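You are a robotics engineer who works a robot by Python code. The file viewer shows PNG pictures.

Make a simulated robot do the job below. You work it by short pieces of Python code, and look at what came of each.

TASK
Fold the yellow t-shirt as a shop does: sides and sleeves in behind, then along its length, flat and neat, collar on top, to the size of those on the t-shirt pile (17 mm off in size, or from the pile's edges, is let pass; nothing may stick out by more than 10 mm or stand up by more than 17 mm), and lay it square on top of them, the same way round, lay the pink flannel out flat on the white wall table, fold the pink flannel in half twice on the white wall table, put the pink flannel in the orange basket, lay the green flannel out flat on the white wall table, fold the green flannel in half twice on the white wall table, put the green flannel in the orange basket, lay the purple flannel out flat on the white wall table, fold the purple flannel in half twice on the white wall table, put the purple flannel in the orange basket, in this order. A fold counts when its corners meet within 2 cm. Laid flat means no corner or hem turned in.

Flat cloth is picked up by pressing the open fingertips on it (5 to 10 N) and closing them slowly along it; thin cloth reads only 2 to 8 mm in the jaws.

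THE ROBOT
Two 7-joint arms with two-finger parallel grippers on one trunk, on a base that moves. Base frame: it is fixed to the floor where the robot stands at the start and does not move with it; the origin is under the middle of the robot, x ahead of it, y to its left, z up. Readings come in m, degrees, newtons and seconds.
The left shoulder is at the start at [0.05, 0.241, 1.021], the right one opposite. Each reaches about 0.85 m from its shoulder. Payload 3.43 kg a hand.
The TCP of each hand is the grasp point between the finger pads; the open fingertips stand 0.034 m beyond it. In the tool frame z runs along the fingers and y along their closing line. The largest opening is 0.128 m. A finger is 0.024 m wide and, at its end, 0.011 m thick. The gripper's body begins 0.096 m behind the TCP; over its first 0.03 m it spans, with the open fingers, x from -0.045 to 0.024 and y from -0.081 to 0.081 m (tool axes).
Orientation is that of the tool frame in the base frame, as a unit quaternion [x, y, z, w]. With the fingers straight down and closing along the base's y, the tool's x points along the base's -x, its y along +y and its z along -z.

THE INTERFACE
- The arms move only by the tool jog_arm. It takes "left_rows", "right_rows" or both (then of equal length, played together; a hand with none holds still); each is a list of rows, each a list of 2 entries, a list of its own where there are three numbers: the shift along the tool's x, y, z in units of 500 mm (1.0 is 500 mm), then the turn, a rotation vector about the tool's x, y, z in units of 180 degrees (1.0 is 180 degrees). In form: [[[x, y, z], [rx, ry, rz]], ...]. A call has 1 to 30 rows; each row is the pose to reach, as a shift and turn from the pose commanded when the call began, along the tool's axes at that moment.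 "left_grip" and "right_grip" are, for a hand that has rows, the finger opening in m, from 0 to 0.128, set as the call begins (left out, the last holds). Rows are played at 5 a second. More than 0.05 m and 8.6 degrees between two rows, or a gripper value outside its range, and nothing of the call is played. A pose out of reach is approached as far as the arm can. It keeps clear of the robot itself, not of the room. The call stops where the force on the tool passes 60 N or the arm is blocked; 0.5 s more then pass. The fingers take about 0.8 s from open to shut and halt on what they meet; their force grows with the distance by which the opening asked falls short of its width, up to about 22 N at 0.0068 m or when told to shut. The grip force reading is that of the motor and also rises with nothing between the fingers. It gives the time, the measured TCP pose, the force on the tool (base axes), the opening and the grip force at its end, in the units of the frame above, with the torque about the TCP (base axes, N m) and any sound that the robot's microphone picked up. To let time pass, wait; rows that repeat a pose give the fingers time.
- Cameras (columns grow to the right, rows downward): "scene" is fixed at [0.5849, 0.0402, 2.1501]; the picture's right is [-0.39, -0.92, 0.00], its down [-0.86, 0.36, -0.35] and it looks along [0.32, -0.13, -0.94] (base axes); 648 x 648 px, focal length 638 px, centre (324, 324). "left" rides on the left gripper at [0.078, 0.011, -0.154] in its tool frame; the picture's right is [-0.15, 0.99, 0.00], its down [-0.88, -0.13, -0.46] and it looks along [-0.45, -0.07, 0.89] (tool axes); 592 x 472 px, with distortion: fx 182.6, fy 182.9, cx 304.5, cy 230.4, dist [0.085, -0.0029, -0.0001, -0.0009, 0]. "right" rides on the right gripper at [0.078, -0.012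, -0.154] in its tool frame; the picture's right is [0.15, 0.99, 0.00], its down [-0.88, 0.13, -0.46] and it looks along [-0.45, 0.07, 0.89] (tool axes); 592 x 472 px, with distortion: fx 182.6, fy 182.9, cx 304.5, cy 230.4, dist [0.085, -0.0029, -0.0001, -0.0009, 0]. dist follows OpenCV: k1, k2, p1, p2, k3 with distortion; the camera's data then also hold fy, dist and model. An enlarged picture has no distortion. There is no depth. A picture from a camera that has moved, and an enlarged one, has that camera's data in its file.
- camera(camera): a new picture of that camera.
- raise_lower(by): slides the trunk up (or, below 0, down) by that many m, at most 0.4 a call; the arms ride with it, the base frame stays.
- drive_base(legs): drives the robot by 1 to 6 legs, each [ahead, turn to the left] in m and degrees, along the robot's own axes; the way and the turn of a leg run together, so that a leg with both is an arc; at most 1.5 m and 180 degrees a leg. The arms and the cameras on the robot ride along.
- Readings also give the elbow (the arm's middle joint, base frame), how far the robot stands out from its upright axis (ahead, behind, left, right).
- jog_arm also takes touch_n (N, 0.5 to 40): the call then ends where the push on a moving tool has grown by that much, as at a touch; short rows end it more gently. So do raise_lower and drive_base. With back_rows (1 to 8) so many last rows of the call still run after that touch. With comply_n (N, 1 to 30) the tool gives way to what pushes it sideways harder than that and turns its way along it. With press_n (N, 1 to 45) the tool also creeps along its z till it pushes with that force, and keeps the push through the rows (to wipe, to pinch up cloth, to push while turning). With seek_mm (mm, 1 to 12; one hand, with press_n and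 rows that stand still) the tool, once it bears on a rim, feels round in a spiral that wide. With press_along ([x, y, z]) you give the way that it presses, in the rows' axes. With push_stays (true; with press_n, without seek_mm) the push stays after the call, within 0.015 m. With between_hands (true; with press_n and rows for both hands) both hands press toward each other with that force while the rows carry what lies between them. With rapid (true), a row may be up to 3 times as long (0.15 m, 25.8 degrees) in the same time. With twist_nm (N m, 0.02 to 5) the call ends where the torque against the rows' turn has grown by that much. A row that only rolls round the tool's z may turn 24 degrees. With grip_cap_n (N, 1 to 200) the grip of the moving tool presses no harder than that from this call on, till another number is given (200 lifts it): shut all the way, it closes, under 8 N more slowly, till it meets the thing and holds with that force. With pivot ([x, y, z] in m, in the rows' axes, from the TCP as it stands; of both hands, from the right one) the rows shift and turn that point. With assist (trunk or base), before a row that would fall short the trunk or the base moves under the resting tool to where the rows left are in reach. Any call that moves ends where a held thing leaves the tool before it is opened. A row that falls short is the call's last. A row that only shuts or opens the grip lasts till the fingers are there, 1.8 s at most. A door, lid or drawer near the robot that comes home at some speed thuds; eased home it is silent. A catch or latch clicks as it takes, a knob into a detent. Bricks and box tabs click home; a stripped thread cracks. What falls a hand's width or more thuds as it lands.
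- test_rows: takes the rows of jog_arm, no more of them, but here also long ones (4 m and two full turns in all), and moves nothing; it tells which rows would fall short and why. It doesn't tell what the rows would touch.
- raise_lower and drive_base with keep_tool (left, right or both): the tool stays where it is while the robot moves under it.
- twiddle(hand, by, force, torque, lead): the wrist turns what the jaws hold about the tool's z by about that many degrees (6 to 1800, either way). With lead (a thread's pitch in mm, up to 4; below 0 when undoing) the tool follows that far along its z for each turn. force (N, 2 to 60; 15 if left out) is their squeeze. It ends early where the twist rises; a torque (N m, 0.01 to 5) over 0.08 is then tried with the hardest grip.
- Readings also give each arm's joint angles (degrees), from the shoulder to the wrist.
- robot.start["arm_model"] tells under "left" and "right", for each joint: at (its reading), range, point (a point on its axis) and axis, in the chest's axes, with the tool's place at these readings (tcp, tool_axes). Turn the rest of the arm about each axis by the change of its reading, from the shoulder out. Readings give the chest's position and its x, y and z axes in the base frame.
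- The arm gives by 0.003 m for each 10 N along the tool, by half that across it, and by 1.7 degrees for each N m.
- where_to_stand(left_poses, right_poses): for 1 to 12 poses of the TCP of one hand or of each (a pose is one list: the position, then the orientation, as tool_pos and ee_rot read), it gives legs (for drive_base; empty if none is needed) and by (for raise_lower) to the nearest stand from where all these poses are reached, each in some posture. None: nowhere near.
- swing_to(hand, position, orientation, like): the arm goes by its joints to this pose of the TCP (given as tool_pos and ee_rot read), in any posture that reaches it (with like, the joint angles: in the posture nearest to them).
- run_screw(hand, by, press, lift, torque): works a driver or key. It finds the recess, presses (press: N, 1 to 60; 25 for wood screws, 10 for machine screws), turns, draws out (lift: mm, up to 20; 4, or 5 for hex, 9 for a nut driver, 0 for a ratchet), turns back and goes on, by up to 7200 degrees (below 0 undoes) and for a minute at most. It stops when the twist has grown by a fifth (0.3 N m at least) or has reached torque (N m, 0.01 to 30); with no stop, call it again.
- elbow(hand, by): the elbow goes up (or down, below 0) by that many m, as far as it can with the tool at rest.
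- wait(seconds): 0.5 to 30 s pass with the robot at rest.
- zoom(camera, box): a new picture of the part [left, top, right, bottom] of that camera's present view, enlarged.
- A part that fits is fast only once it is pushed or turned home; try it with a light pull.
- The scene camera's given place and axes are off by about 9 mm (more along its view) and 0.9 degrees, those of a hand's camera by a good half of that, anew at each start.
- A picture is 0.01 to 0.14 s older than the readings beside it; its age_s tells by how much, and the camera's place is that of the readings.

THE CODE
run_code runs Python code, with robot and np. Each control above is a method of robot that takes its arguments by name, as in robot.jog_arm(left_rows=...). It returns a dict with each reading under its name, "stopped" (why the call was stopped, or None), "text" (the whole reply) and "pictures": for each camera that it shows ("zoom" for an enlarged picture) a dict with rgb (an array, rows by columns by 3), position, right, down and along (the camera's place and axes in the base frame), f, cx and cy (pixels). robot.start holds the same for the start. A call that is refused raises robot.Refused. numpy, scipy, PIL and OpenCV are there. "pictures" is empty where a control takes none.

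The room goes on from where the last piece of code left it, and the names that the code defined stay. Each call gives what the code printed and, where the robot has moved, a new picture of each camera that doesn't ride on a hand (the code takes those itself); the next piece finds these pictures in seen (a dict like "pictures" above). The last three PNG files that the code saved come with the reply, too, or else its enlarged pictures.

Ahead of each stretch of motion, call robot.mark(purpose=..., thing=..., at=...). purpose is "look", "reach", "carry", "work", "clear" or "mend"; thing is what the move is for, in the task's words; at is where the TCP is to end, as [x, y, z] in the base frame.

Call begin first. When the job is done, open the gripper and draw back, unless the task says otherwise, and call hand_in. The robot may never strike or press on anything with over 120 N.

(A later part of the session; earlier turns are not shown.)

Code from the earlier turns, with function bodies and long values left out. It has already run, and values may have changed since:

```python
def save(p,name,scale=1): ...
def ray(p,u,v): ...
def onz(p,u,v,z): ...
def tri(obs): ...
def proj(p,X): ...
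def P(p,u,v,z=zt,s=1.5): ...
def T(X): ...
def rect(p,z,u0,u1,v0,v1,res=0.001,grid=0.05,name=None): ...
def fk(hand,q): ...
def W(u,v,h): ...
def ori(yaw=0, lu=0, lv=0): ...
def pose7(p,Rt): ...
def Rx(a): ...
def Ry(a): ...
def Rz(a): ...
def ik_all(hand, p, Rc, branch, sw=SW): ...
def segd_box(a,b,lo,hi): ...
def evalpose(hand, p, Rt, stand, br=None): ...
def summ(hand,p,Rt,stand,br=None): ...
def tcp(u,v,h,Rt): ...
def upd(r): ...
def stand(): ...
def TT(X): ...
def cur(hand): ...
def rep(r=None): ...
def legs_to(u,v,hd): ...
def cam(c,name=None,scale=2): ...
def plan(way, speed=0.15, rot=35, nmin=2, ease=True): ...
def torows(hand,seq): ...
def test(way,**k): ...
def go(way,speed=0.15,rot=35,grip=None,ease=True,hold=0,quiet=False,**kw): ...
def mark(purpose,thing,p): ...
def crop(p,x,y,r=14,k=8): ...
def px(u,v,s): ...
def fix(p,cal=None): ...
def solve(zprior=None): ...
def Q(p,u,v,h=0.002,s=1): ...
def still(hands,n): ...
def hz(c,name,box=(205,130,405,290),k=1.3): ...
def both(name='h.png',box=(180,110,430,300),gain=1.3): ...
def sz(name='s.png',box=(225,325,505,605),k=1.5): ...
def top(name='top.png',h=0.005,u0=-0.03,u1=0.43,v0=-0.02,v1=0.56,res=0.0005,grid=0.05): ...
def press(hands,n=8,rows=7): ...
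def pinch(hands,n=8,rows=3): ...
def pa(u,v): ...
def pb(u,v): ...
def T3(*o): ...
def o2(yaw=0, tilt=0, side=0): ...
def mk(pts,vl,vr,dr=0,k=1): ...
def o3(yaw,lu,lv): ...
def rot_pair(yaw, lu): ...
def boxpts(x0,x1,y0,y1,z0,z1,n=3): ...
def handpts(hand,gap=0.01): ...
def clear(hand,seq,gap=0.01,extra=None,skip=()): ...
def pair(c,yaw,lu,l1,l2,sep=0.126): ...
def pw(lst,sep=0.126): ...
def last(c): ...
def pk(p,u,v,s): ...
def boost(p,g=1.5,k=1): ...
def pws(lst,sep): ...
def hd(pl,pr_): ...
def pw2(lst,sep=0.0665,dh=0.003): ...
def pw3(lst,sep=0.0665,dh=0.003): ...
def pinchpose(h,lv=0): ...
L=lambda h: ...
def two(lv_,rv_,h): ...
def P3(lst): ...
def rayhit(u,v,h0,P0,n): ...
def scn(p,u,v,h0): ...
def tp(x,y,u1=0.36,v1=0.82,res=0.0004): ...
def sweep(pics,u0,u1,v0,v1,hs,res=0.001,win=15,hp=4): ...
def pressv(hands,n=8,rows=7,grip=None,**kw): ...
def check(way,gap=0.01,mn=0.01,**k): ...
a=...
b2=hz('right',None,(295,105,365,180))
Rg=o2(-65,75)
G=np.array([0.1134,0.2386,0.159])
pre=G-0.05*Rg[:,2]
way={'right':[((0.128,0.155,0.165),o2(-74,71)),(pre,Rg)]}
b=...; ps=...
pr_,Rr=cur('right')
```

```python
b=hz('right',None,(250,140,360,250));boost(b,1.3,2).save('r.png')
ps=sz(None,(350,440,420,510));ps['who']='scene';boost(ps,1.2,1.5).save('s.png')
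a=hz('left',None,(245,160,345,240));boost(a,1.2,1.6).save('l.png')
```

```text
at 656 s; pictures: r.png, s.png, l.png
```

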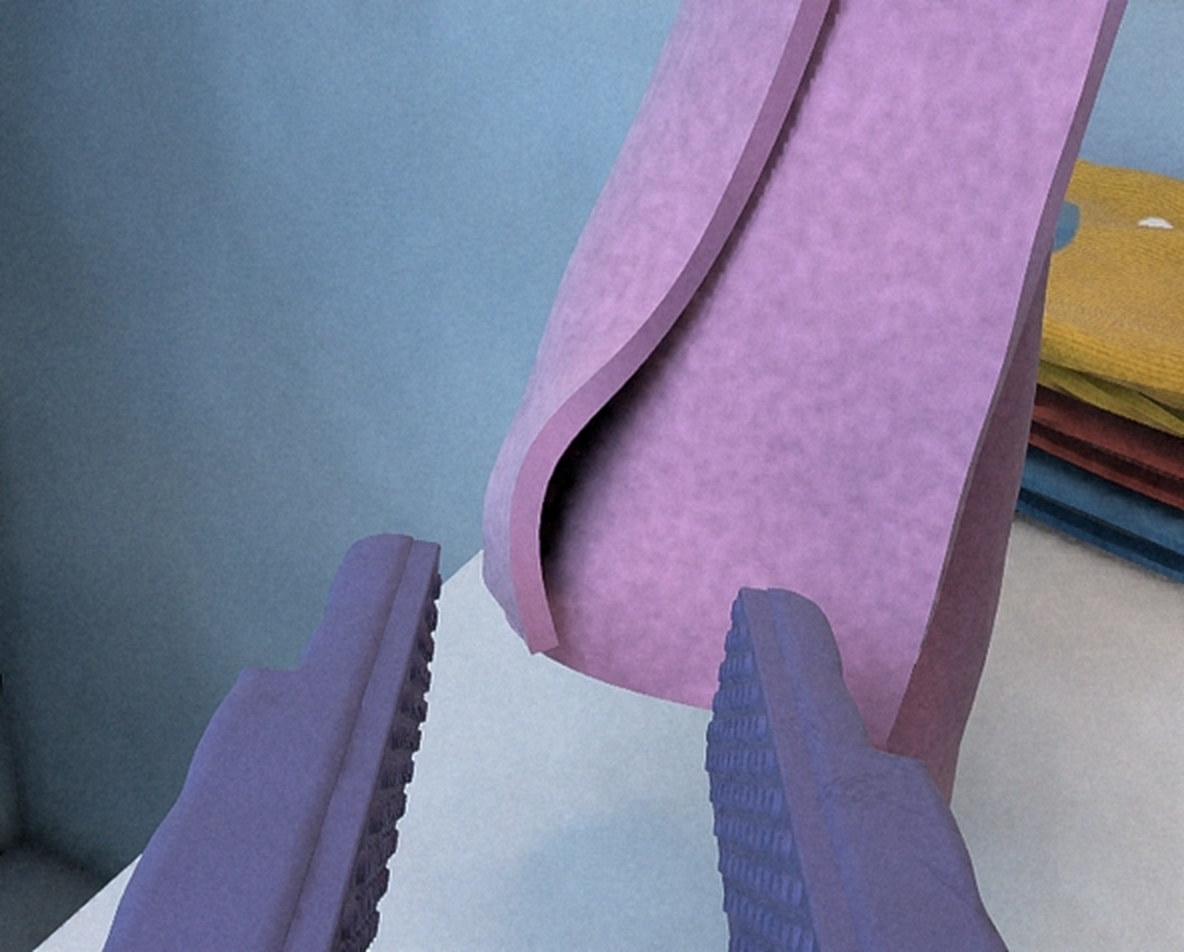

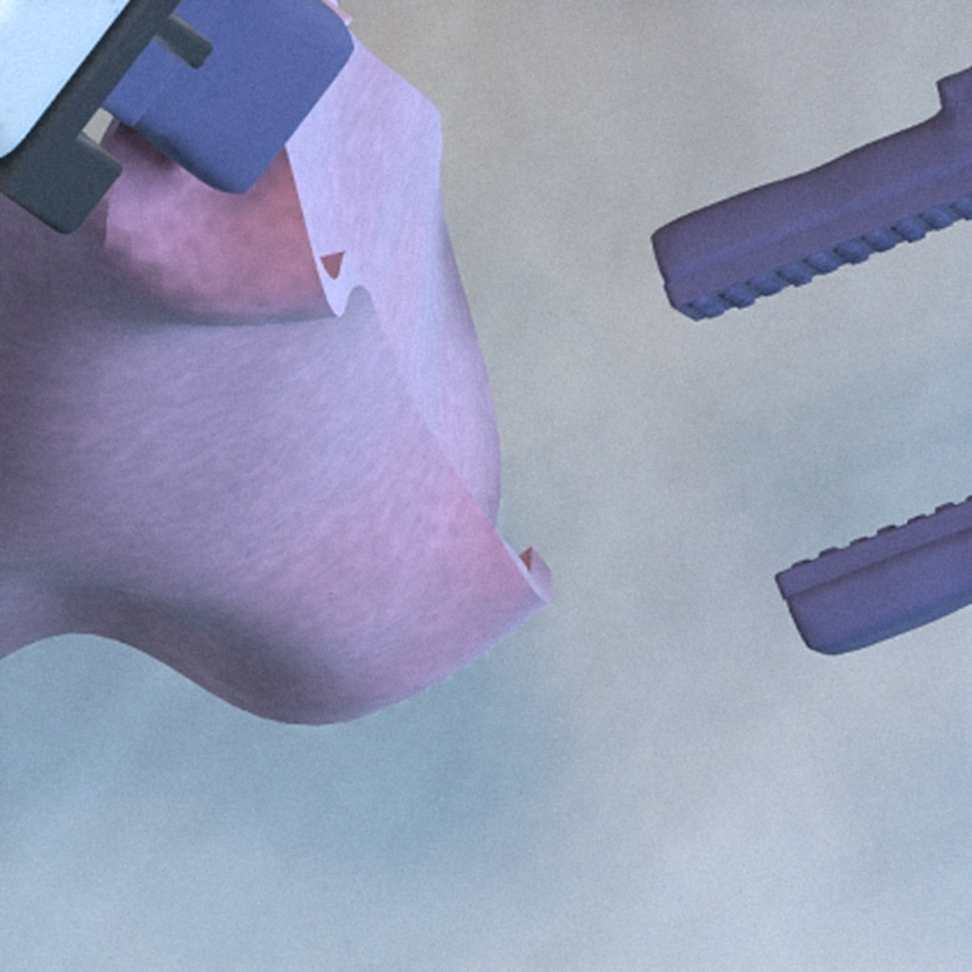

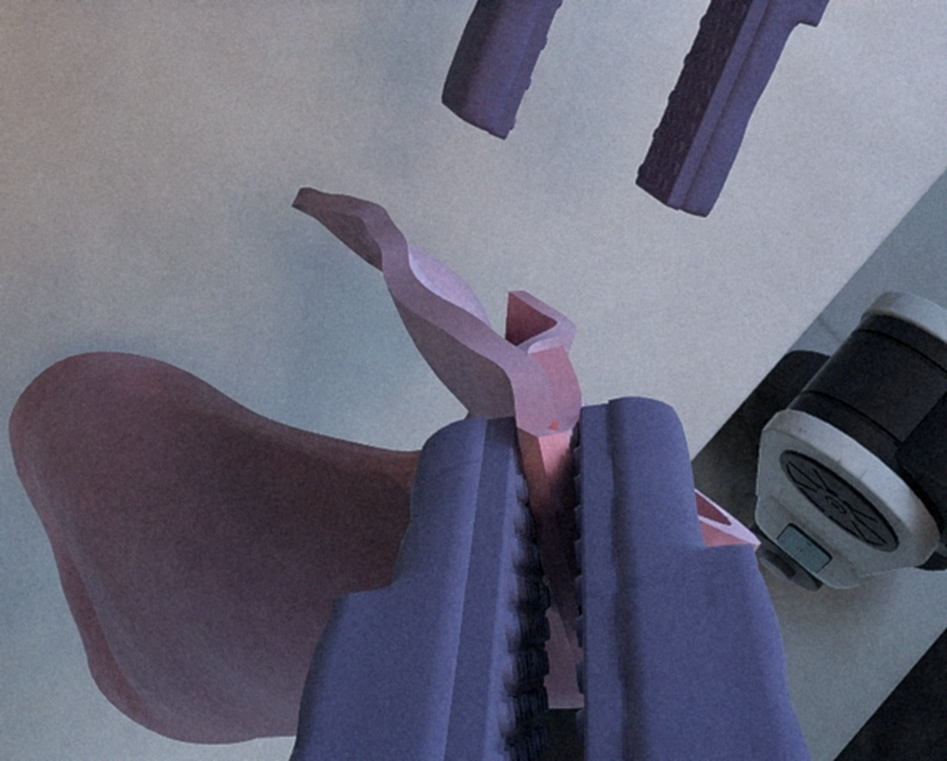

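```python
pr_,Rr=cur('right')
w=[(pr_+Rr@np.array(d),Rg) for d in([0.003,-0.010,0.022],[0.003,-0.011,0.041],[0.003,-0.018,0.054])]
r=go({'right':w},speed=[0.06,0.04,0.03])
b=hz('right',None,(250,140,360,250));boost(b,1.3,2).save('r.png')
ps=sz(None,(350,440,420,510));ps['who']='scene';boost(ps,1.2,1.5).save('s.png')
a=hz('left',None,(245,160,345,240));boost(a,1.2,1.6).save('l.png')
```

```text
stopped: None t 658.4 {"right joints allow a turn about the tool's z of": [300.0, -90.0], 'stops so far': 1}
stand [-0.341  0.129  0.4    1.144] out [0.59, 0.28, 0.49, 0.4]
left tip [0.145  0.275  0.3446] z [-0.06 -0.42 -0.91] x [ 0.82 -0.54  0.19] gap 0.0058 gf 3.4 F [3.3 2.9 1.3] el [-0.05  0.55  0.45] q [ 104   39  -74   78  117 -101 -167]
right tip [0.0952 0.2347 0.1608] z [-0.4   0.88 -0.26] x [-0.11  0.24  0.97] gap 0.0358 gf 0.1 F [1.4 1.5 0.5] el [-0.01 -0.2   0.29] q [ 70  21 -85  67 -29  66 -94]
at 659 s; pictures: scene, r.png, s.png, l.png
```

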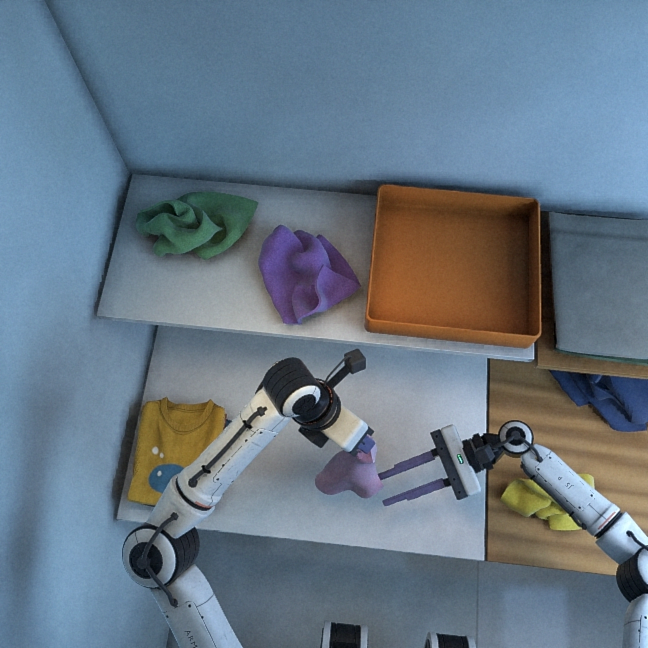

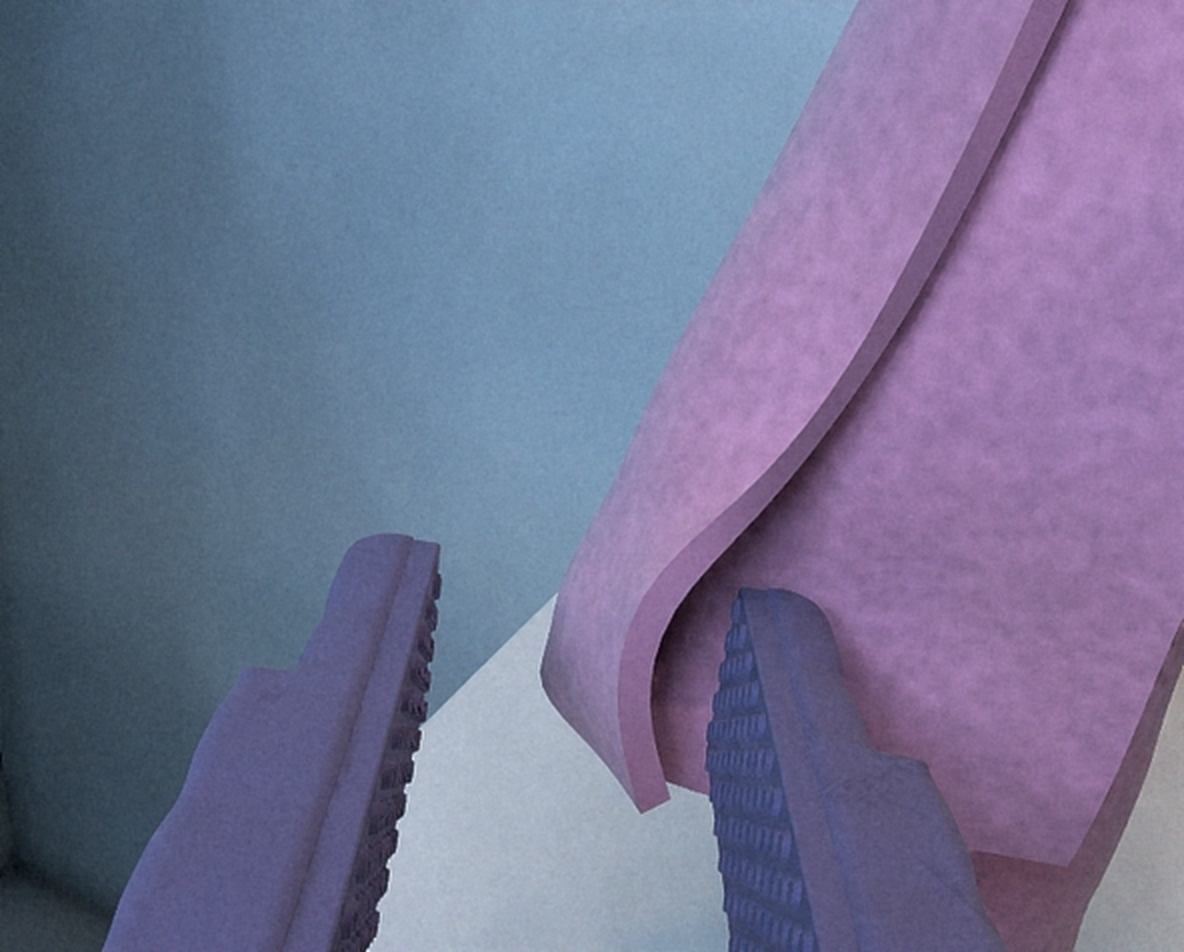

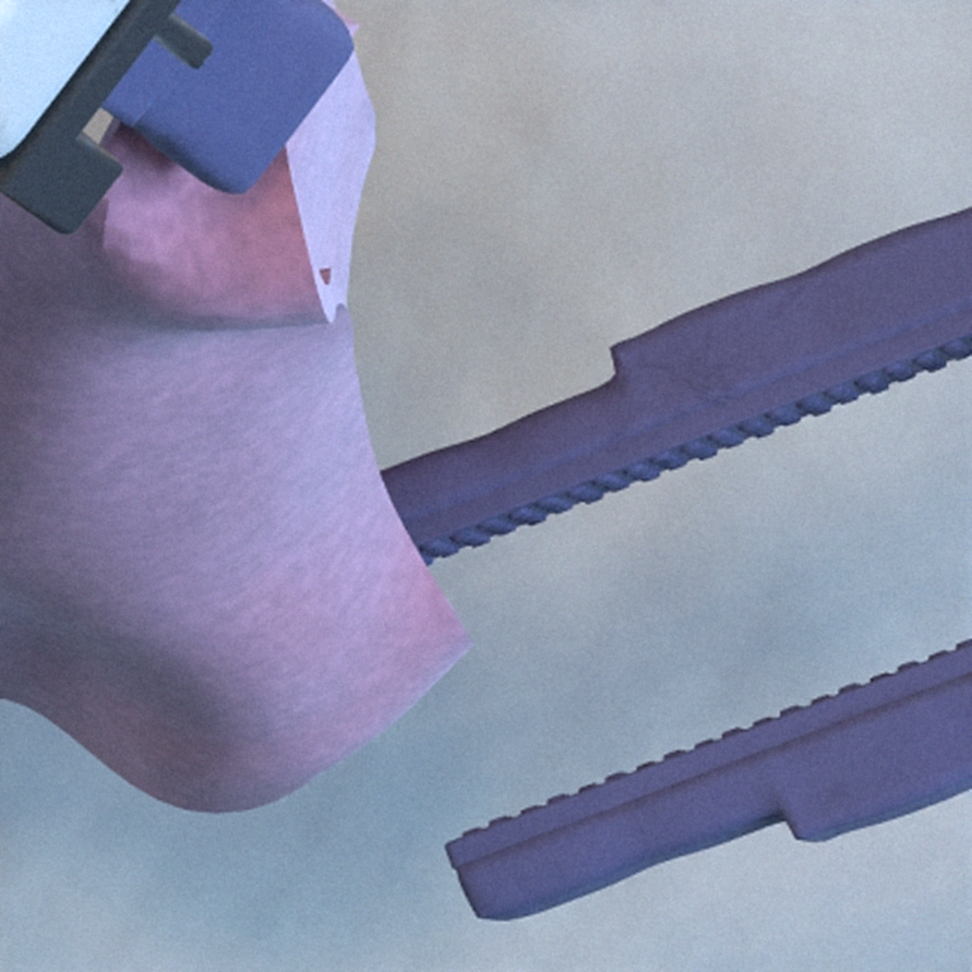

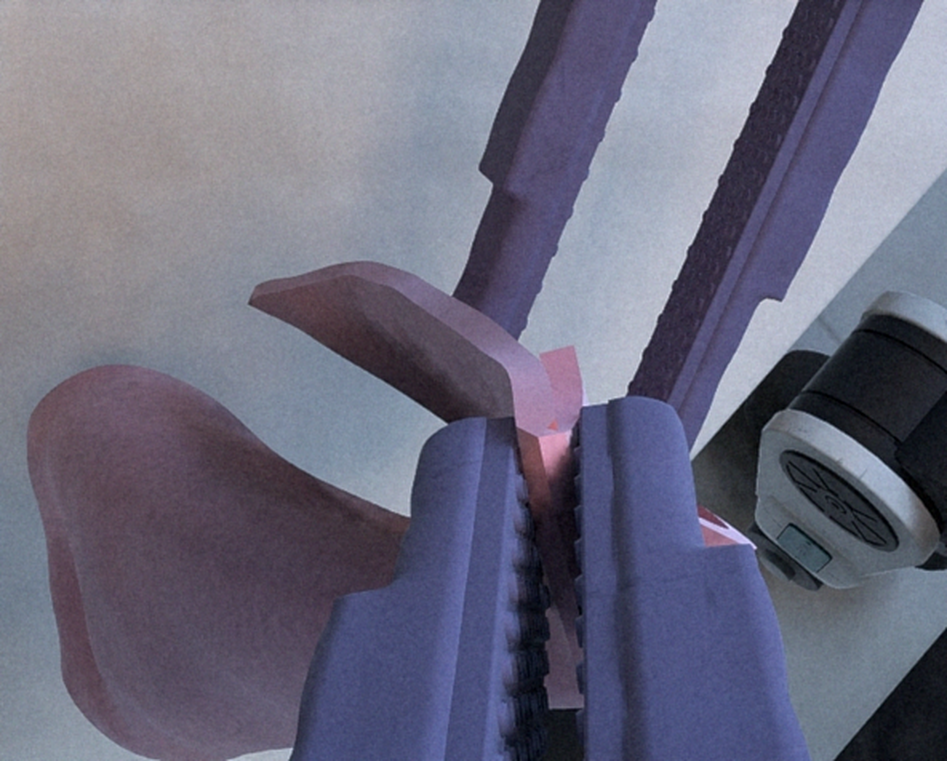

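```python
pr_,Rr=cur('right')
g=pr_+Rr@np.array([0.001,0.0,0.014])
r=go({'right':[(g,Rg)]},speed=0.03,quiet=True)
r=upd(robot.jog_arm(**still(['right'],2),right_grip=0.0));rep(r)
b=hz('right',None,(250,140,360,250));boost(b,1.3,2).save('r.png')
ps=sz(None,(345,445,415,515));ps['who']='scene';boost(ps,1.2,1.5).save('s.png')
```

```text
stopped: None t 661.4 {'left_mean force': [4.39, 0.9, 0.88], 'right_mean force': [-0.59, -0.02, 1.66], "right joints allow a turn about the tool's z of": [300.0, -90.0], 'stops so far': 1}
stand [-0.341  0.129  0.4    1.144] out [0.59, 0.28, 0.49, 0.39]
left tip [0.145  0.275  0.3446] z [-0.06 -0.42 -0.91] x [ 0.82 -0.54  0.19] gap 0.0058 gf 4.0 F [3.5 3.  0.7] el [-0.05  0.55  0.45] q [ 104   39  -74   78  117 -101 -167]
right tip [0.0888 0.2471 0.1582] z [-0.41  0.87 -0.26] x [-0.11  0.23  0.97] gap 0.0031 gf 21.9 F [-0.5 -0.7  1.9] el [-0.01 -0.2   0.28] q [ 69  20 -85  67 -30  66 -94]
at 664 s; pictures: scene, r.png, s.png
```

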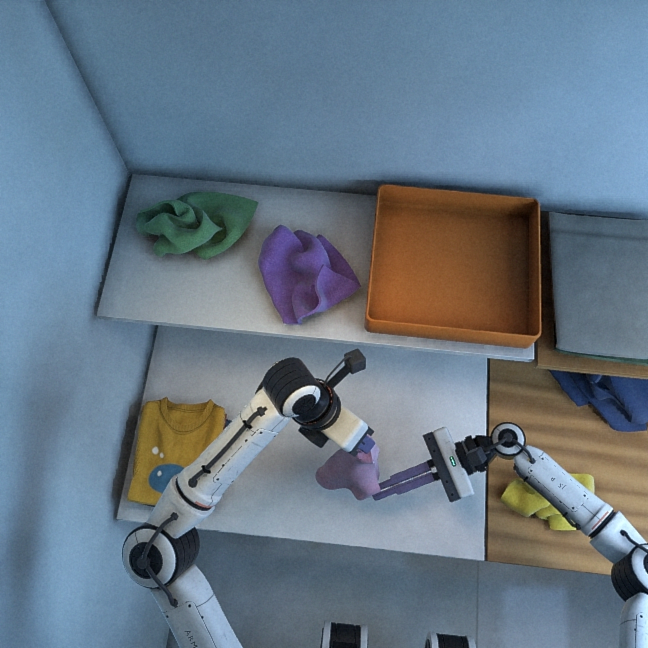

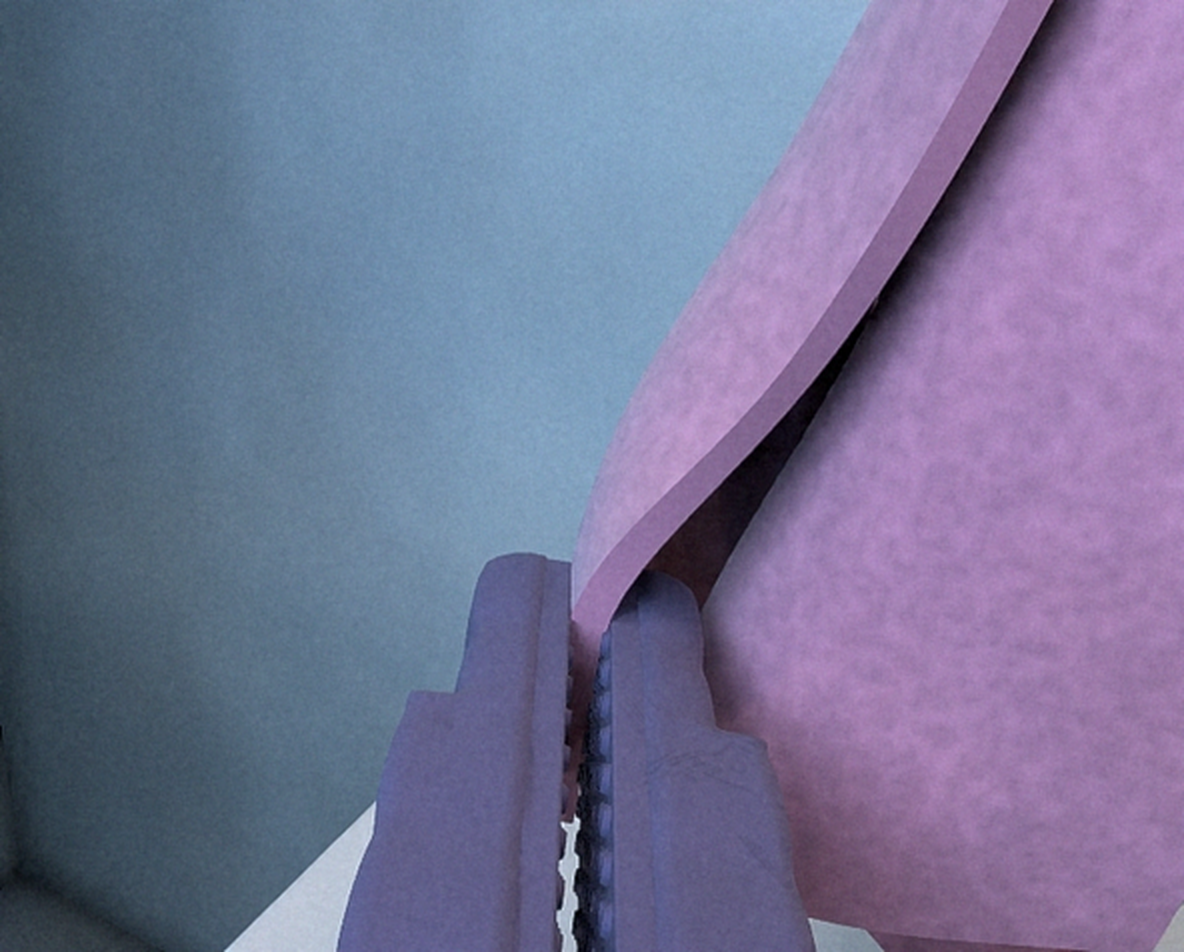

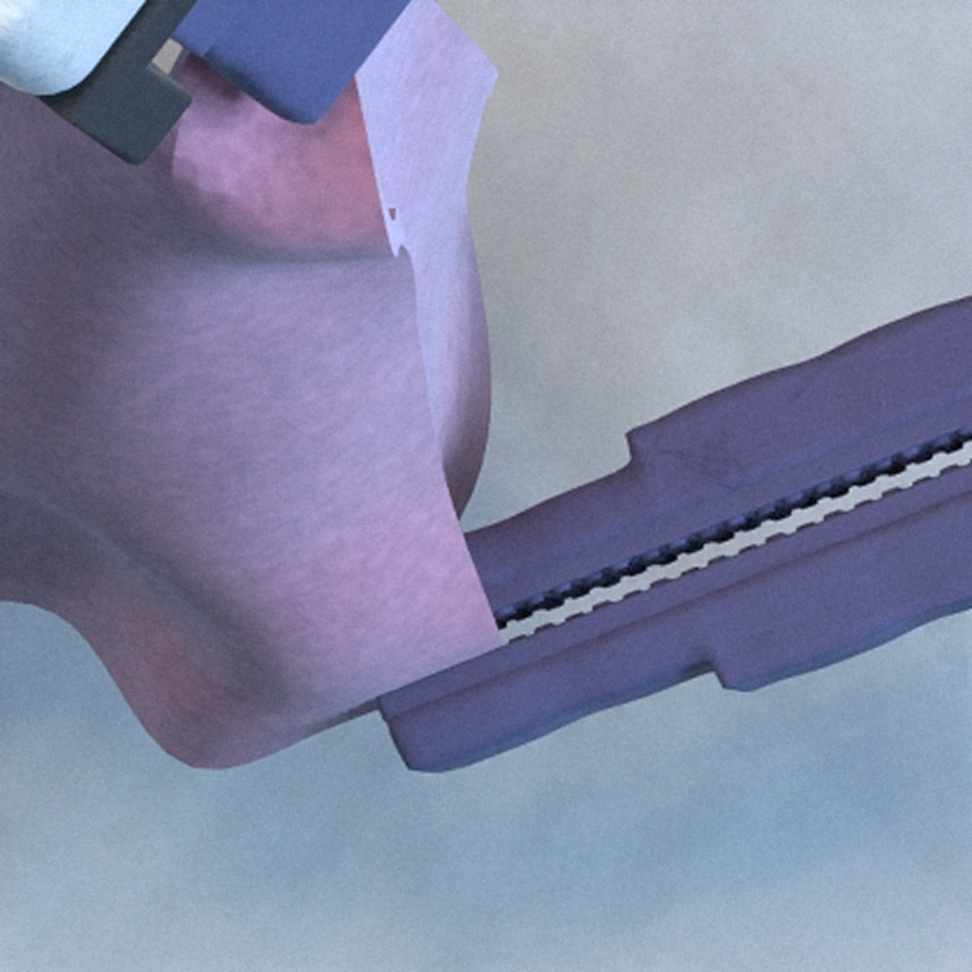

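```python
way={'left':[((0.11,0.295,0.345),Rz(np.radians(-82))@ori(270,-17,-8)),((0.06,0.315,0.31),Rz(np.radians(-38))@ori(270,-11,-3)),((0.005,0.325,0.245),ori(270,-6,3))],
     'right':[((0.07,0.19,0.205),o2(-75,52)),((0.04,0.148,0.255),o2(-84,30)),((0.005,0.127,0.273),ori(-90,-6,-8))]}
pl=plan(way);print(np.round([np.linalg.norm(x[0]-y[0]) for x,y in zip(pl['left'],pl['right'])],3))
for h in way:
    for p_,Rm in way[h]: print(h,summ(h,tcp(*p_,Rm),Rm,stand()))
if check(way,0.006):
    mark('work','pink flannel',(0.005,0.325,0.245))
    r=go(way,speed=0.14,rot=40)
    a,b=both('h.png',(150,40,450,300),1.4)
    ps=sz('s.png',(290,440,470,620),1.3)
```

```text
[0.195 0.192 0.188 0.185 0.183 0.181 0.18  0.179 0.178 0.176 0.174 0.174 0.174 0.176 0.179 0.182 0.185 0.19  0.195 0.198 0.2  ]
left sw 59..132 q@59 [  90   41  -48  102   98 -112 -107] el [-0.05  0.56  0.4 ] wall(min sw) 0.15 wall 0.15 shelf 0.30
left sw 72..135 q@72 [  96   46  -58  116  101 -113  -56] el [-0.07  0.58  0.42] wall(min sw) 0.13 wall 0.13 shelf 0.33
left sw 72..132 q@72 [  85   51  -56  129  102 -111  -12] el [-0.08  0.6   0.38] wall(min sw) 0.11 wall 0.11 shelf 0.33
right sw 9..141 q@59 [ 63  29 -56  99 -76  73 -44] el [-0.04 -0.25  0.27] wall(min sw) 0.81 wall 0.96 shelf 0.14
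right sw 39..150 q@59 [ 75  26 -52 111 -85  94 -13] el [-0.01 -0.23  0.32] wall(min sw) 0.88 wall 0.94 shelf 0.25
right sw 72..150 q@72 [ 90  15 -60 114 -85 110   9] el [ 0.02 -0.17  0.4 ] wall(min sw) 0.88 wall 0.88 shelf 0.25
left {}
right {}
hands 0.088 20 of 21
21 rows; every row is in reach
stopped: None t 667.9 {"left joints allow a turn about the tool's z of": [150.0, -210.0], "right joints allow a turn about the tool's z of": [220.0, -180.0], 'stops so far': 1}
stand [-0.341  0.129  0.4    1.144] out [0.4, 0.28, 0.55, 0.39]
left tip [0.0046 0.3257 0.2456] z [ 0.1  -0.06 -0.99] x [ 0.01  1.   -0.06] gap 0.0058 gf 3.7 F [2.7 2.7 2.5] el [-0.13  0.62  0.47] q [118  56 -93 128 110 -91 -19]
right tip [0.0053 0.1272 0.2738] z [ 0.1   0.14 -0.98] x [-0.01  0.99  0.14] gap 0.0031 gf 22.4 F [ 1.9  4.  -0.1] el [-0.08 -0.2   0.6 ] q [ 138   20 -109  113  -53   66   -8]
at 671 s; pictures: scene, h.png, s.png
```

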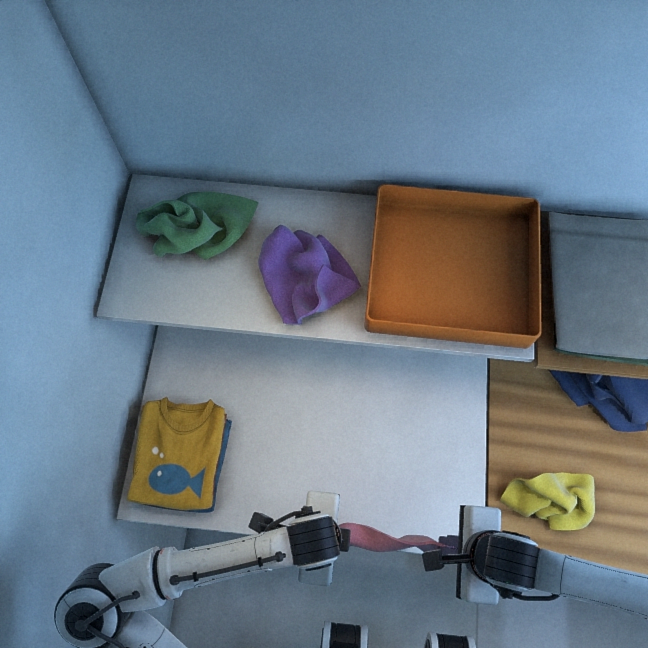

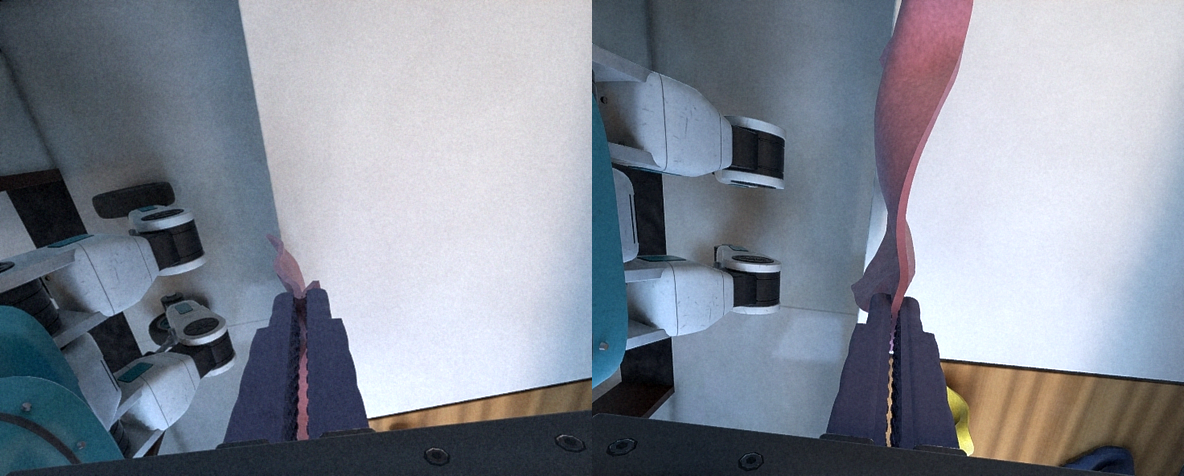

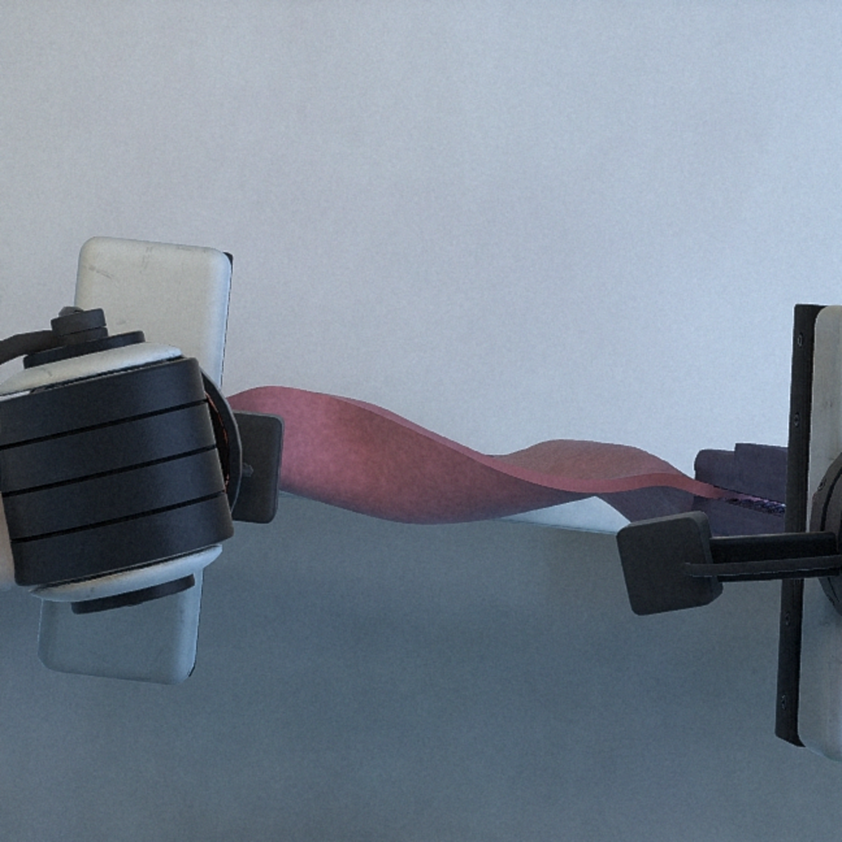

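```python
def lay(vl,vr,off,uend,lvl=3,lvr=-8):
    P=[(-0.028,0.185,-4,90),(-0.022,0.13,-2,80),(0.04,0.088,0,48),(0.12,0.05,0,22),(uend-0.04,0.027,-2,8),(uend,0.016,-4,0)]
    return {'left':[((u,vl,h),ori(270,lu,lvl)) for u,h,lu,t in P],'right':[((u+off*np.cos(np.radians(t)),vr,h+off*np.sin(np.radians(t))),ori(-90,lu,lvr)) for u,h,lu,t in P]}
way=lay(0.325,0.123,0.031,0.218)
if check(way,0.006):
    mark('work','pink flannel',(0.218,0.325,0.016))
    r=go(way,speed=[0.12,0.12,0.12,0.12,0.1,0.08],rot=30)
    a,b=both('h.png',(120,40,480,310),1.4)
    p,raw=top()
```

```text
left {}
right {'shelf': (0.049, 'wrist', 16)}
hands 0.09 0 of 17
17 rows; every row is in reach
stopped: None t 676.0 {"left joints allow a turn about the tool's z of": [120.0, -220.0], "right joints allow a turn about the tool's z of": [230.0, -120.0], 'stops so far': 1}
stand [-0.341  0.129  0.4    1.144] out [0.65, 0.28, 0.46, 0.31]
left tip [0.2189 0.3263 0.0167] z [ 0.07 -0.05 -1.  ] x [ 0.    1.   -0.05] gap 0.0059 gf 4.1 F [0.8 2.5 4. ] el [-0.02  0.52  0.37] q [  88   32 -106   76   92  -68  -47]
right tip [0.2483 0.1226 0.0154] z [ 0.07  0.14 -0.99] x [-0.01  0.99  0.13] gap 0.0031 gf 21.8 F [-1.8  2.6  2.8] el [ 0.02 -0.1   0.39] q [  92    1 -122   51  -64   60  -47]
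at 676 s; pictures: scene, h.png, top.png
```

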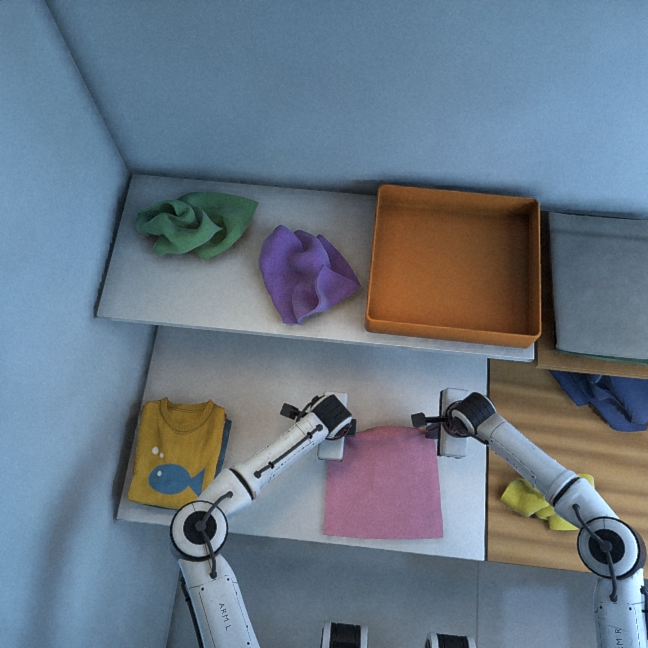

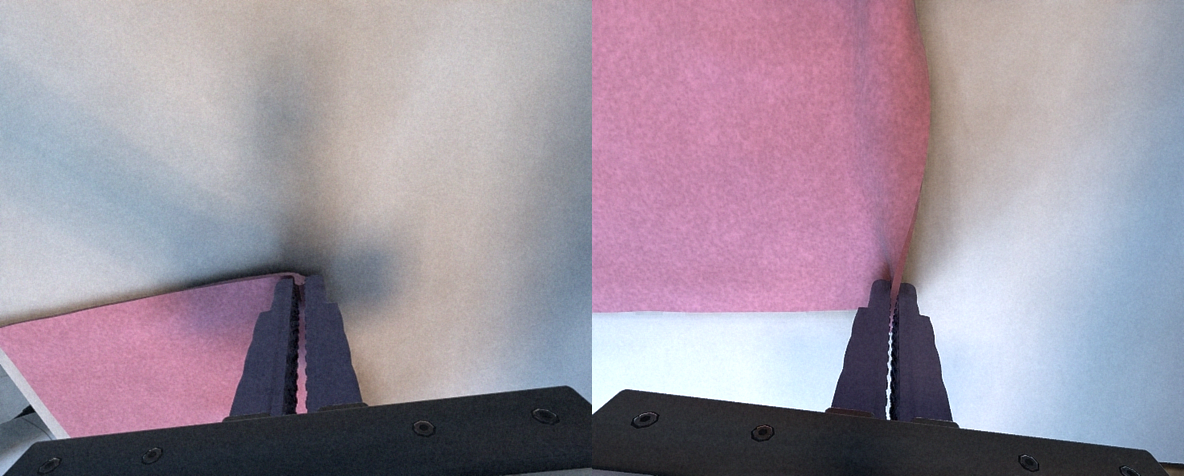

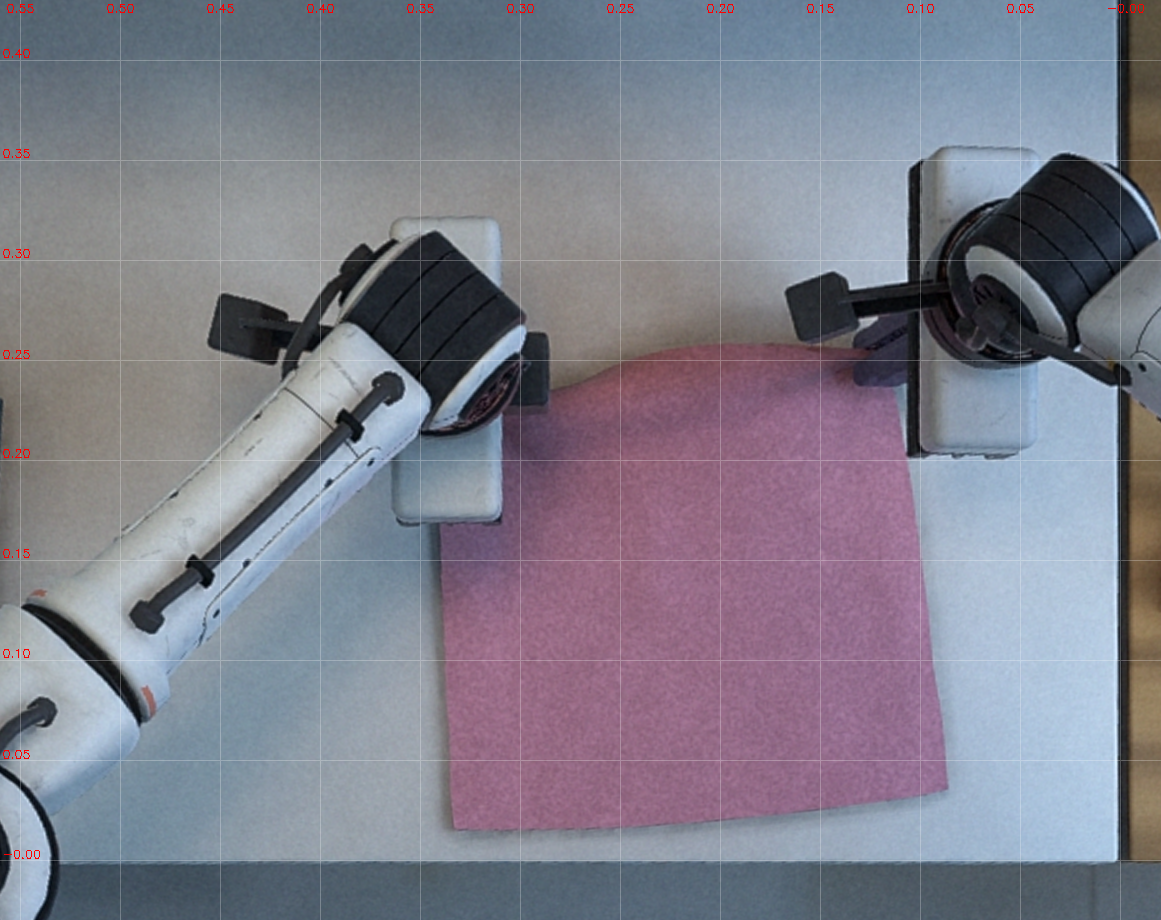

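```python
way={'left':[((0.237,0.329,0.014),ori(270,-4,3))],'right':[((0.253,0.121,0.013),ori(-90,-4,-8))]}
r=go(way,speed=0.05,quiet=True)
mark('clear','pink flannel',(0.2,0.33,0.08))
way={'left':[((0.247,0.331,0.022),ori(270,-4,3)),((0.25,0.335,0.06),ori(270,-5,3)),((0.19,0.335,0.085),ori(270,-2,2))],
     'right':[((0.26,0.119,0.021),ori(-90,-4,-8)),((0.256,0.112,0.06),ori(-90,-6,-8)),((0.19,0.10,0.085),ori(-90,-2,-6))]}
if check(way,0.044):
    r=go(way,speed=[0.012,0.07,0.12],grip={'left':0.044,'right':0.044})
    a,b=both('h.png',(120,20,480,310),1.3)
    p,raw=top()
```

```text
left {'shelf': (0.04, 'wrist', 2)}
right {'shelf': (0.037, 'wrist', 2)}
hands 0.099 0 of 7
7 rows; every row is in reach
stopped: None t 682.6 {"left joints allow a turn about the tool's z of": [120.0, -220.0], "right joints allow a turn about the tool's z of": [220.0, -140.0], 'stops so far': 1}
stand [-0.341  0.129  0.4    1.144] out [0.6, 0.28, 0.48, 0.35]
left tip [0.1903 0.3359 0.0846] z [ 0.04 -0.04 -1.  ] x [ 0.    1.   -0.04] gap 0.0439 gf 0.1 F [3.4 1.5 1.7] el [-0.04  0.55  0.4 ] q [  95   37 -104   85   95  -77  -44]
right tip [0.1907 0.0987 0.0842] z [ 0.04  0.11 -0.99] x [-0.01  0.99  0.11] gap 0.0436 gf 0.0 F [-1.9  1.1  0. ] el [ 0.01 -0.15  0.46] q [ 106   11 -123   76  -63   61  -36]
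at 683 s; pictures: scene, h.png, top.png
```

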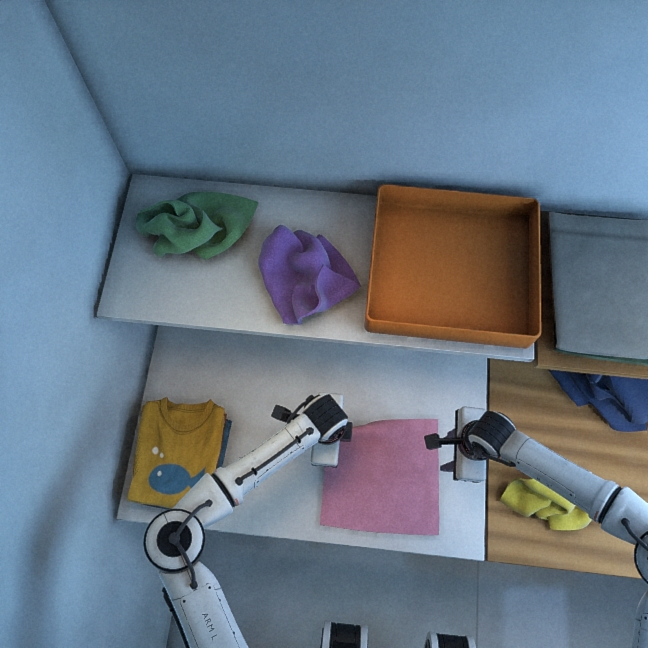

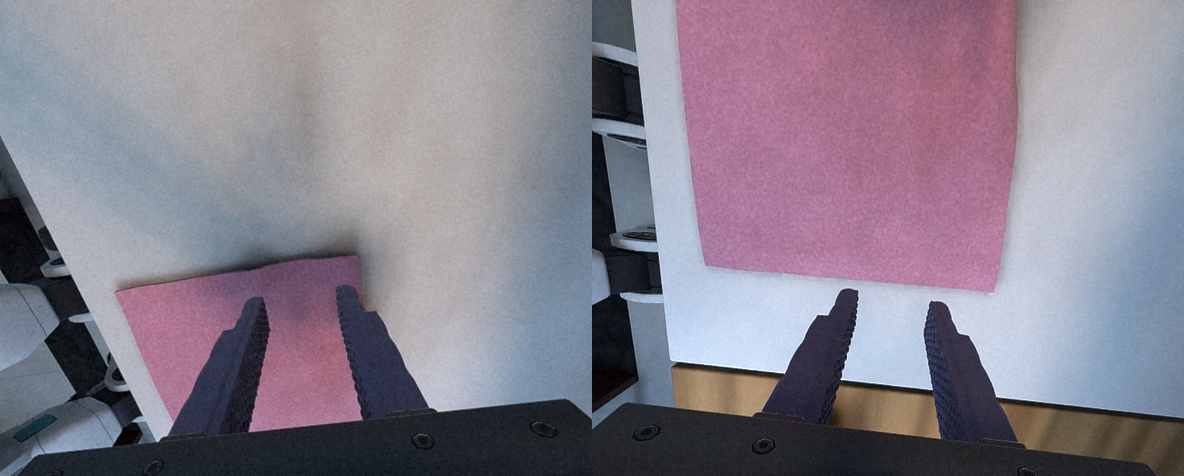

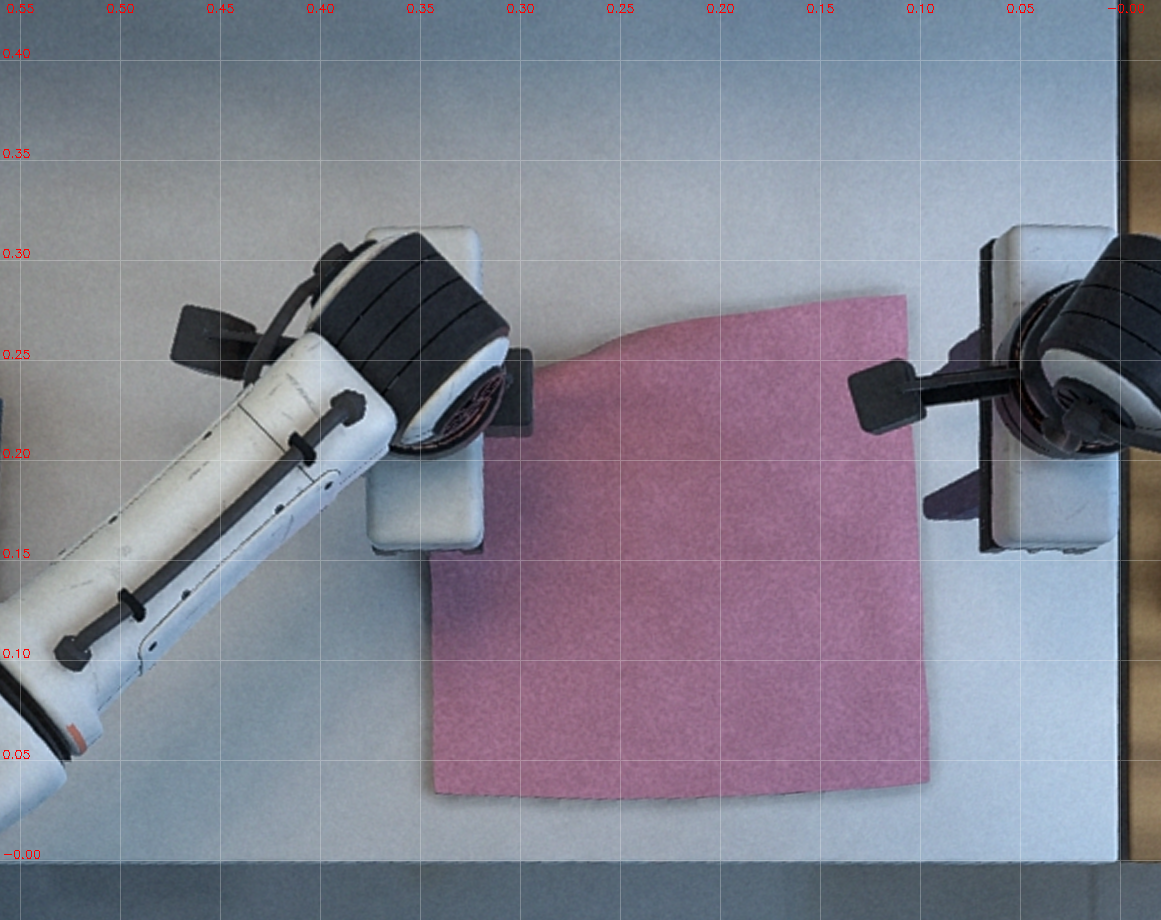

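```python
a=hz('left',None,(275,150,385,240));boost(a,1.3,2).save('l.png')
b=hz('right',None,(300,0,440,110));boost(b,1.3,1.5).save('r.png')
```

```text
at 683 s; pictures: l.png, r.png
```

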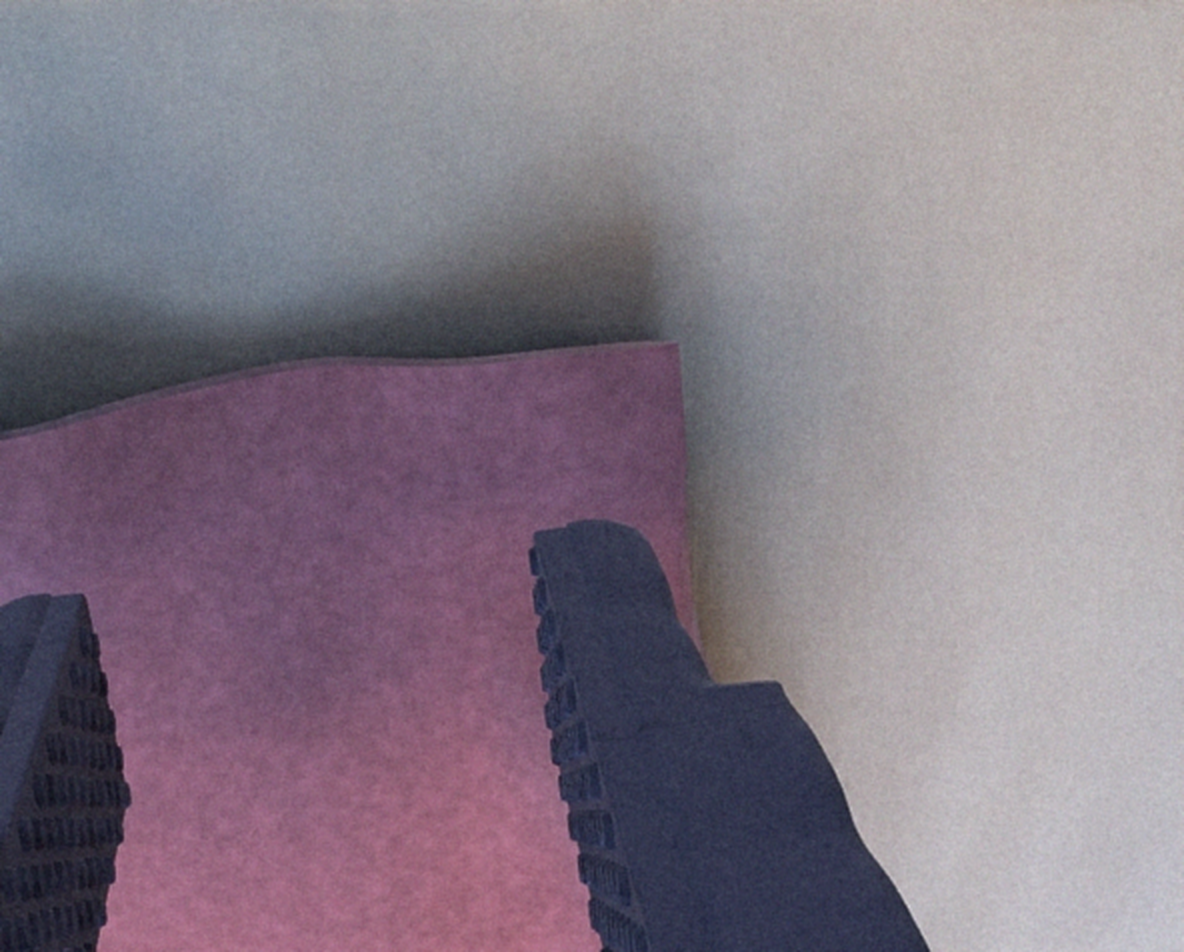

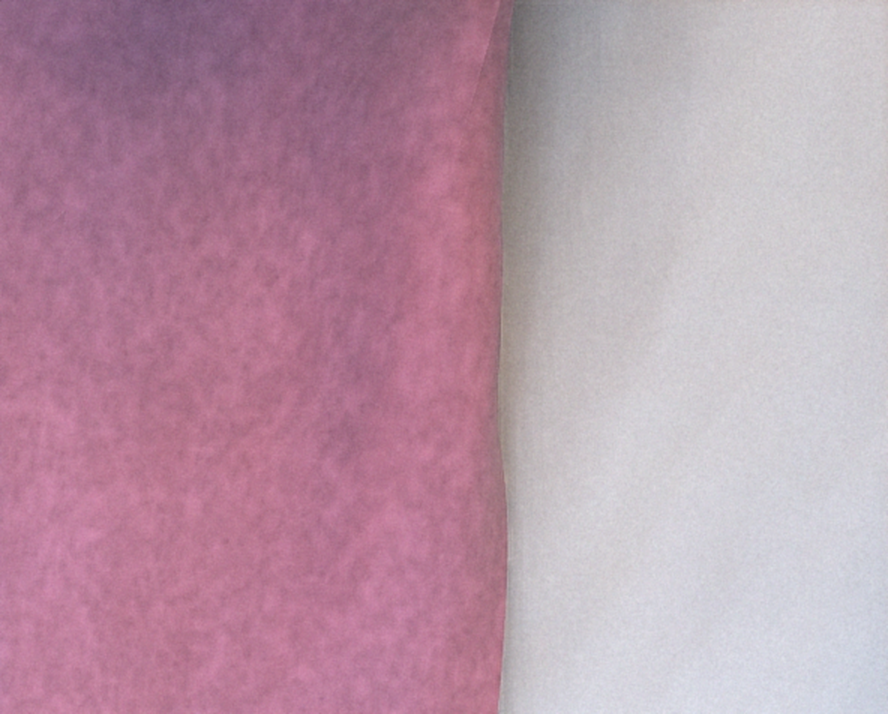

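```python
print(Q(a,678,343,0.02,2),Q(a,678,343,0.008,2))
a0=a
way={'left':[((0.197,0.33,0.045),ori(270,0,14))]}
if check(way,0.044):
    mark('mend','pink flannel',(0.197,0.33,0.045))
    r=go(way,speed=0.08)
    a=hz('left',None,(270,150,400,250));boost(a,1.5,2).save('l.png')
```

```text
[0.2387 0.3466 0.02  ] [0.2408 0.3431 0.008 ]
left {}
hands 0.126 0 of 4
4 rows; every row is in reach
stopped: None t 684.1 {"left joints allow a turn about the tool's z of": [110.0, -230.0], 'stops so far': 1}
stand [-0.341  0.129  0.4    1.144] out [0.61, 0.28, 0.49, 0.35]
left tip [0.197  0.3297 0.0443] z [-0.   -0.24 -0.97] x [ 0.    0.97 -0.24] gap 0.0439 gf 0.1 F [2.7 2.9 3.6] el [-0.05  0.56  0.37] q [  87   40 -100   78  102  -70  -56]
right tip [0.1906 0.0988 0.0841] z [ 0.04  0.11 -0.99] x [-0.01  0.99  0.11] gap 0.0436 gf 0.0 F [-1.   3.   1.9] el [ 0.01 -0.15  0.46] q [ 106   10 -123   76  -63   61  -36]
at 684 s; pictures: scene, l.png
```

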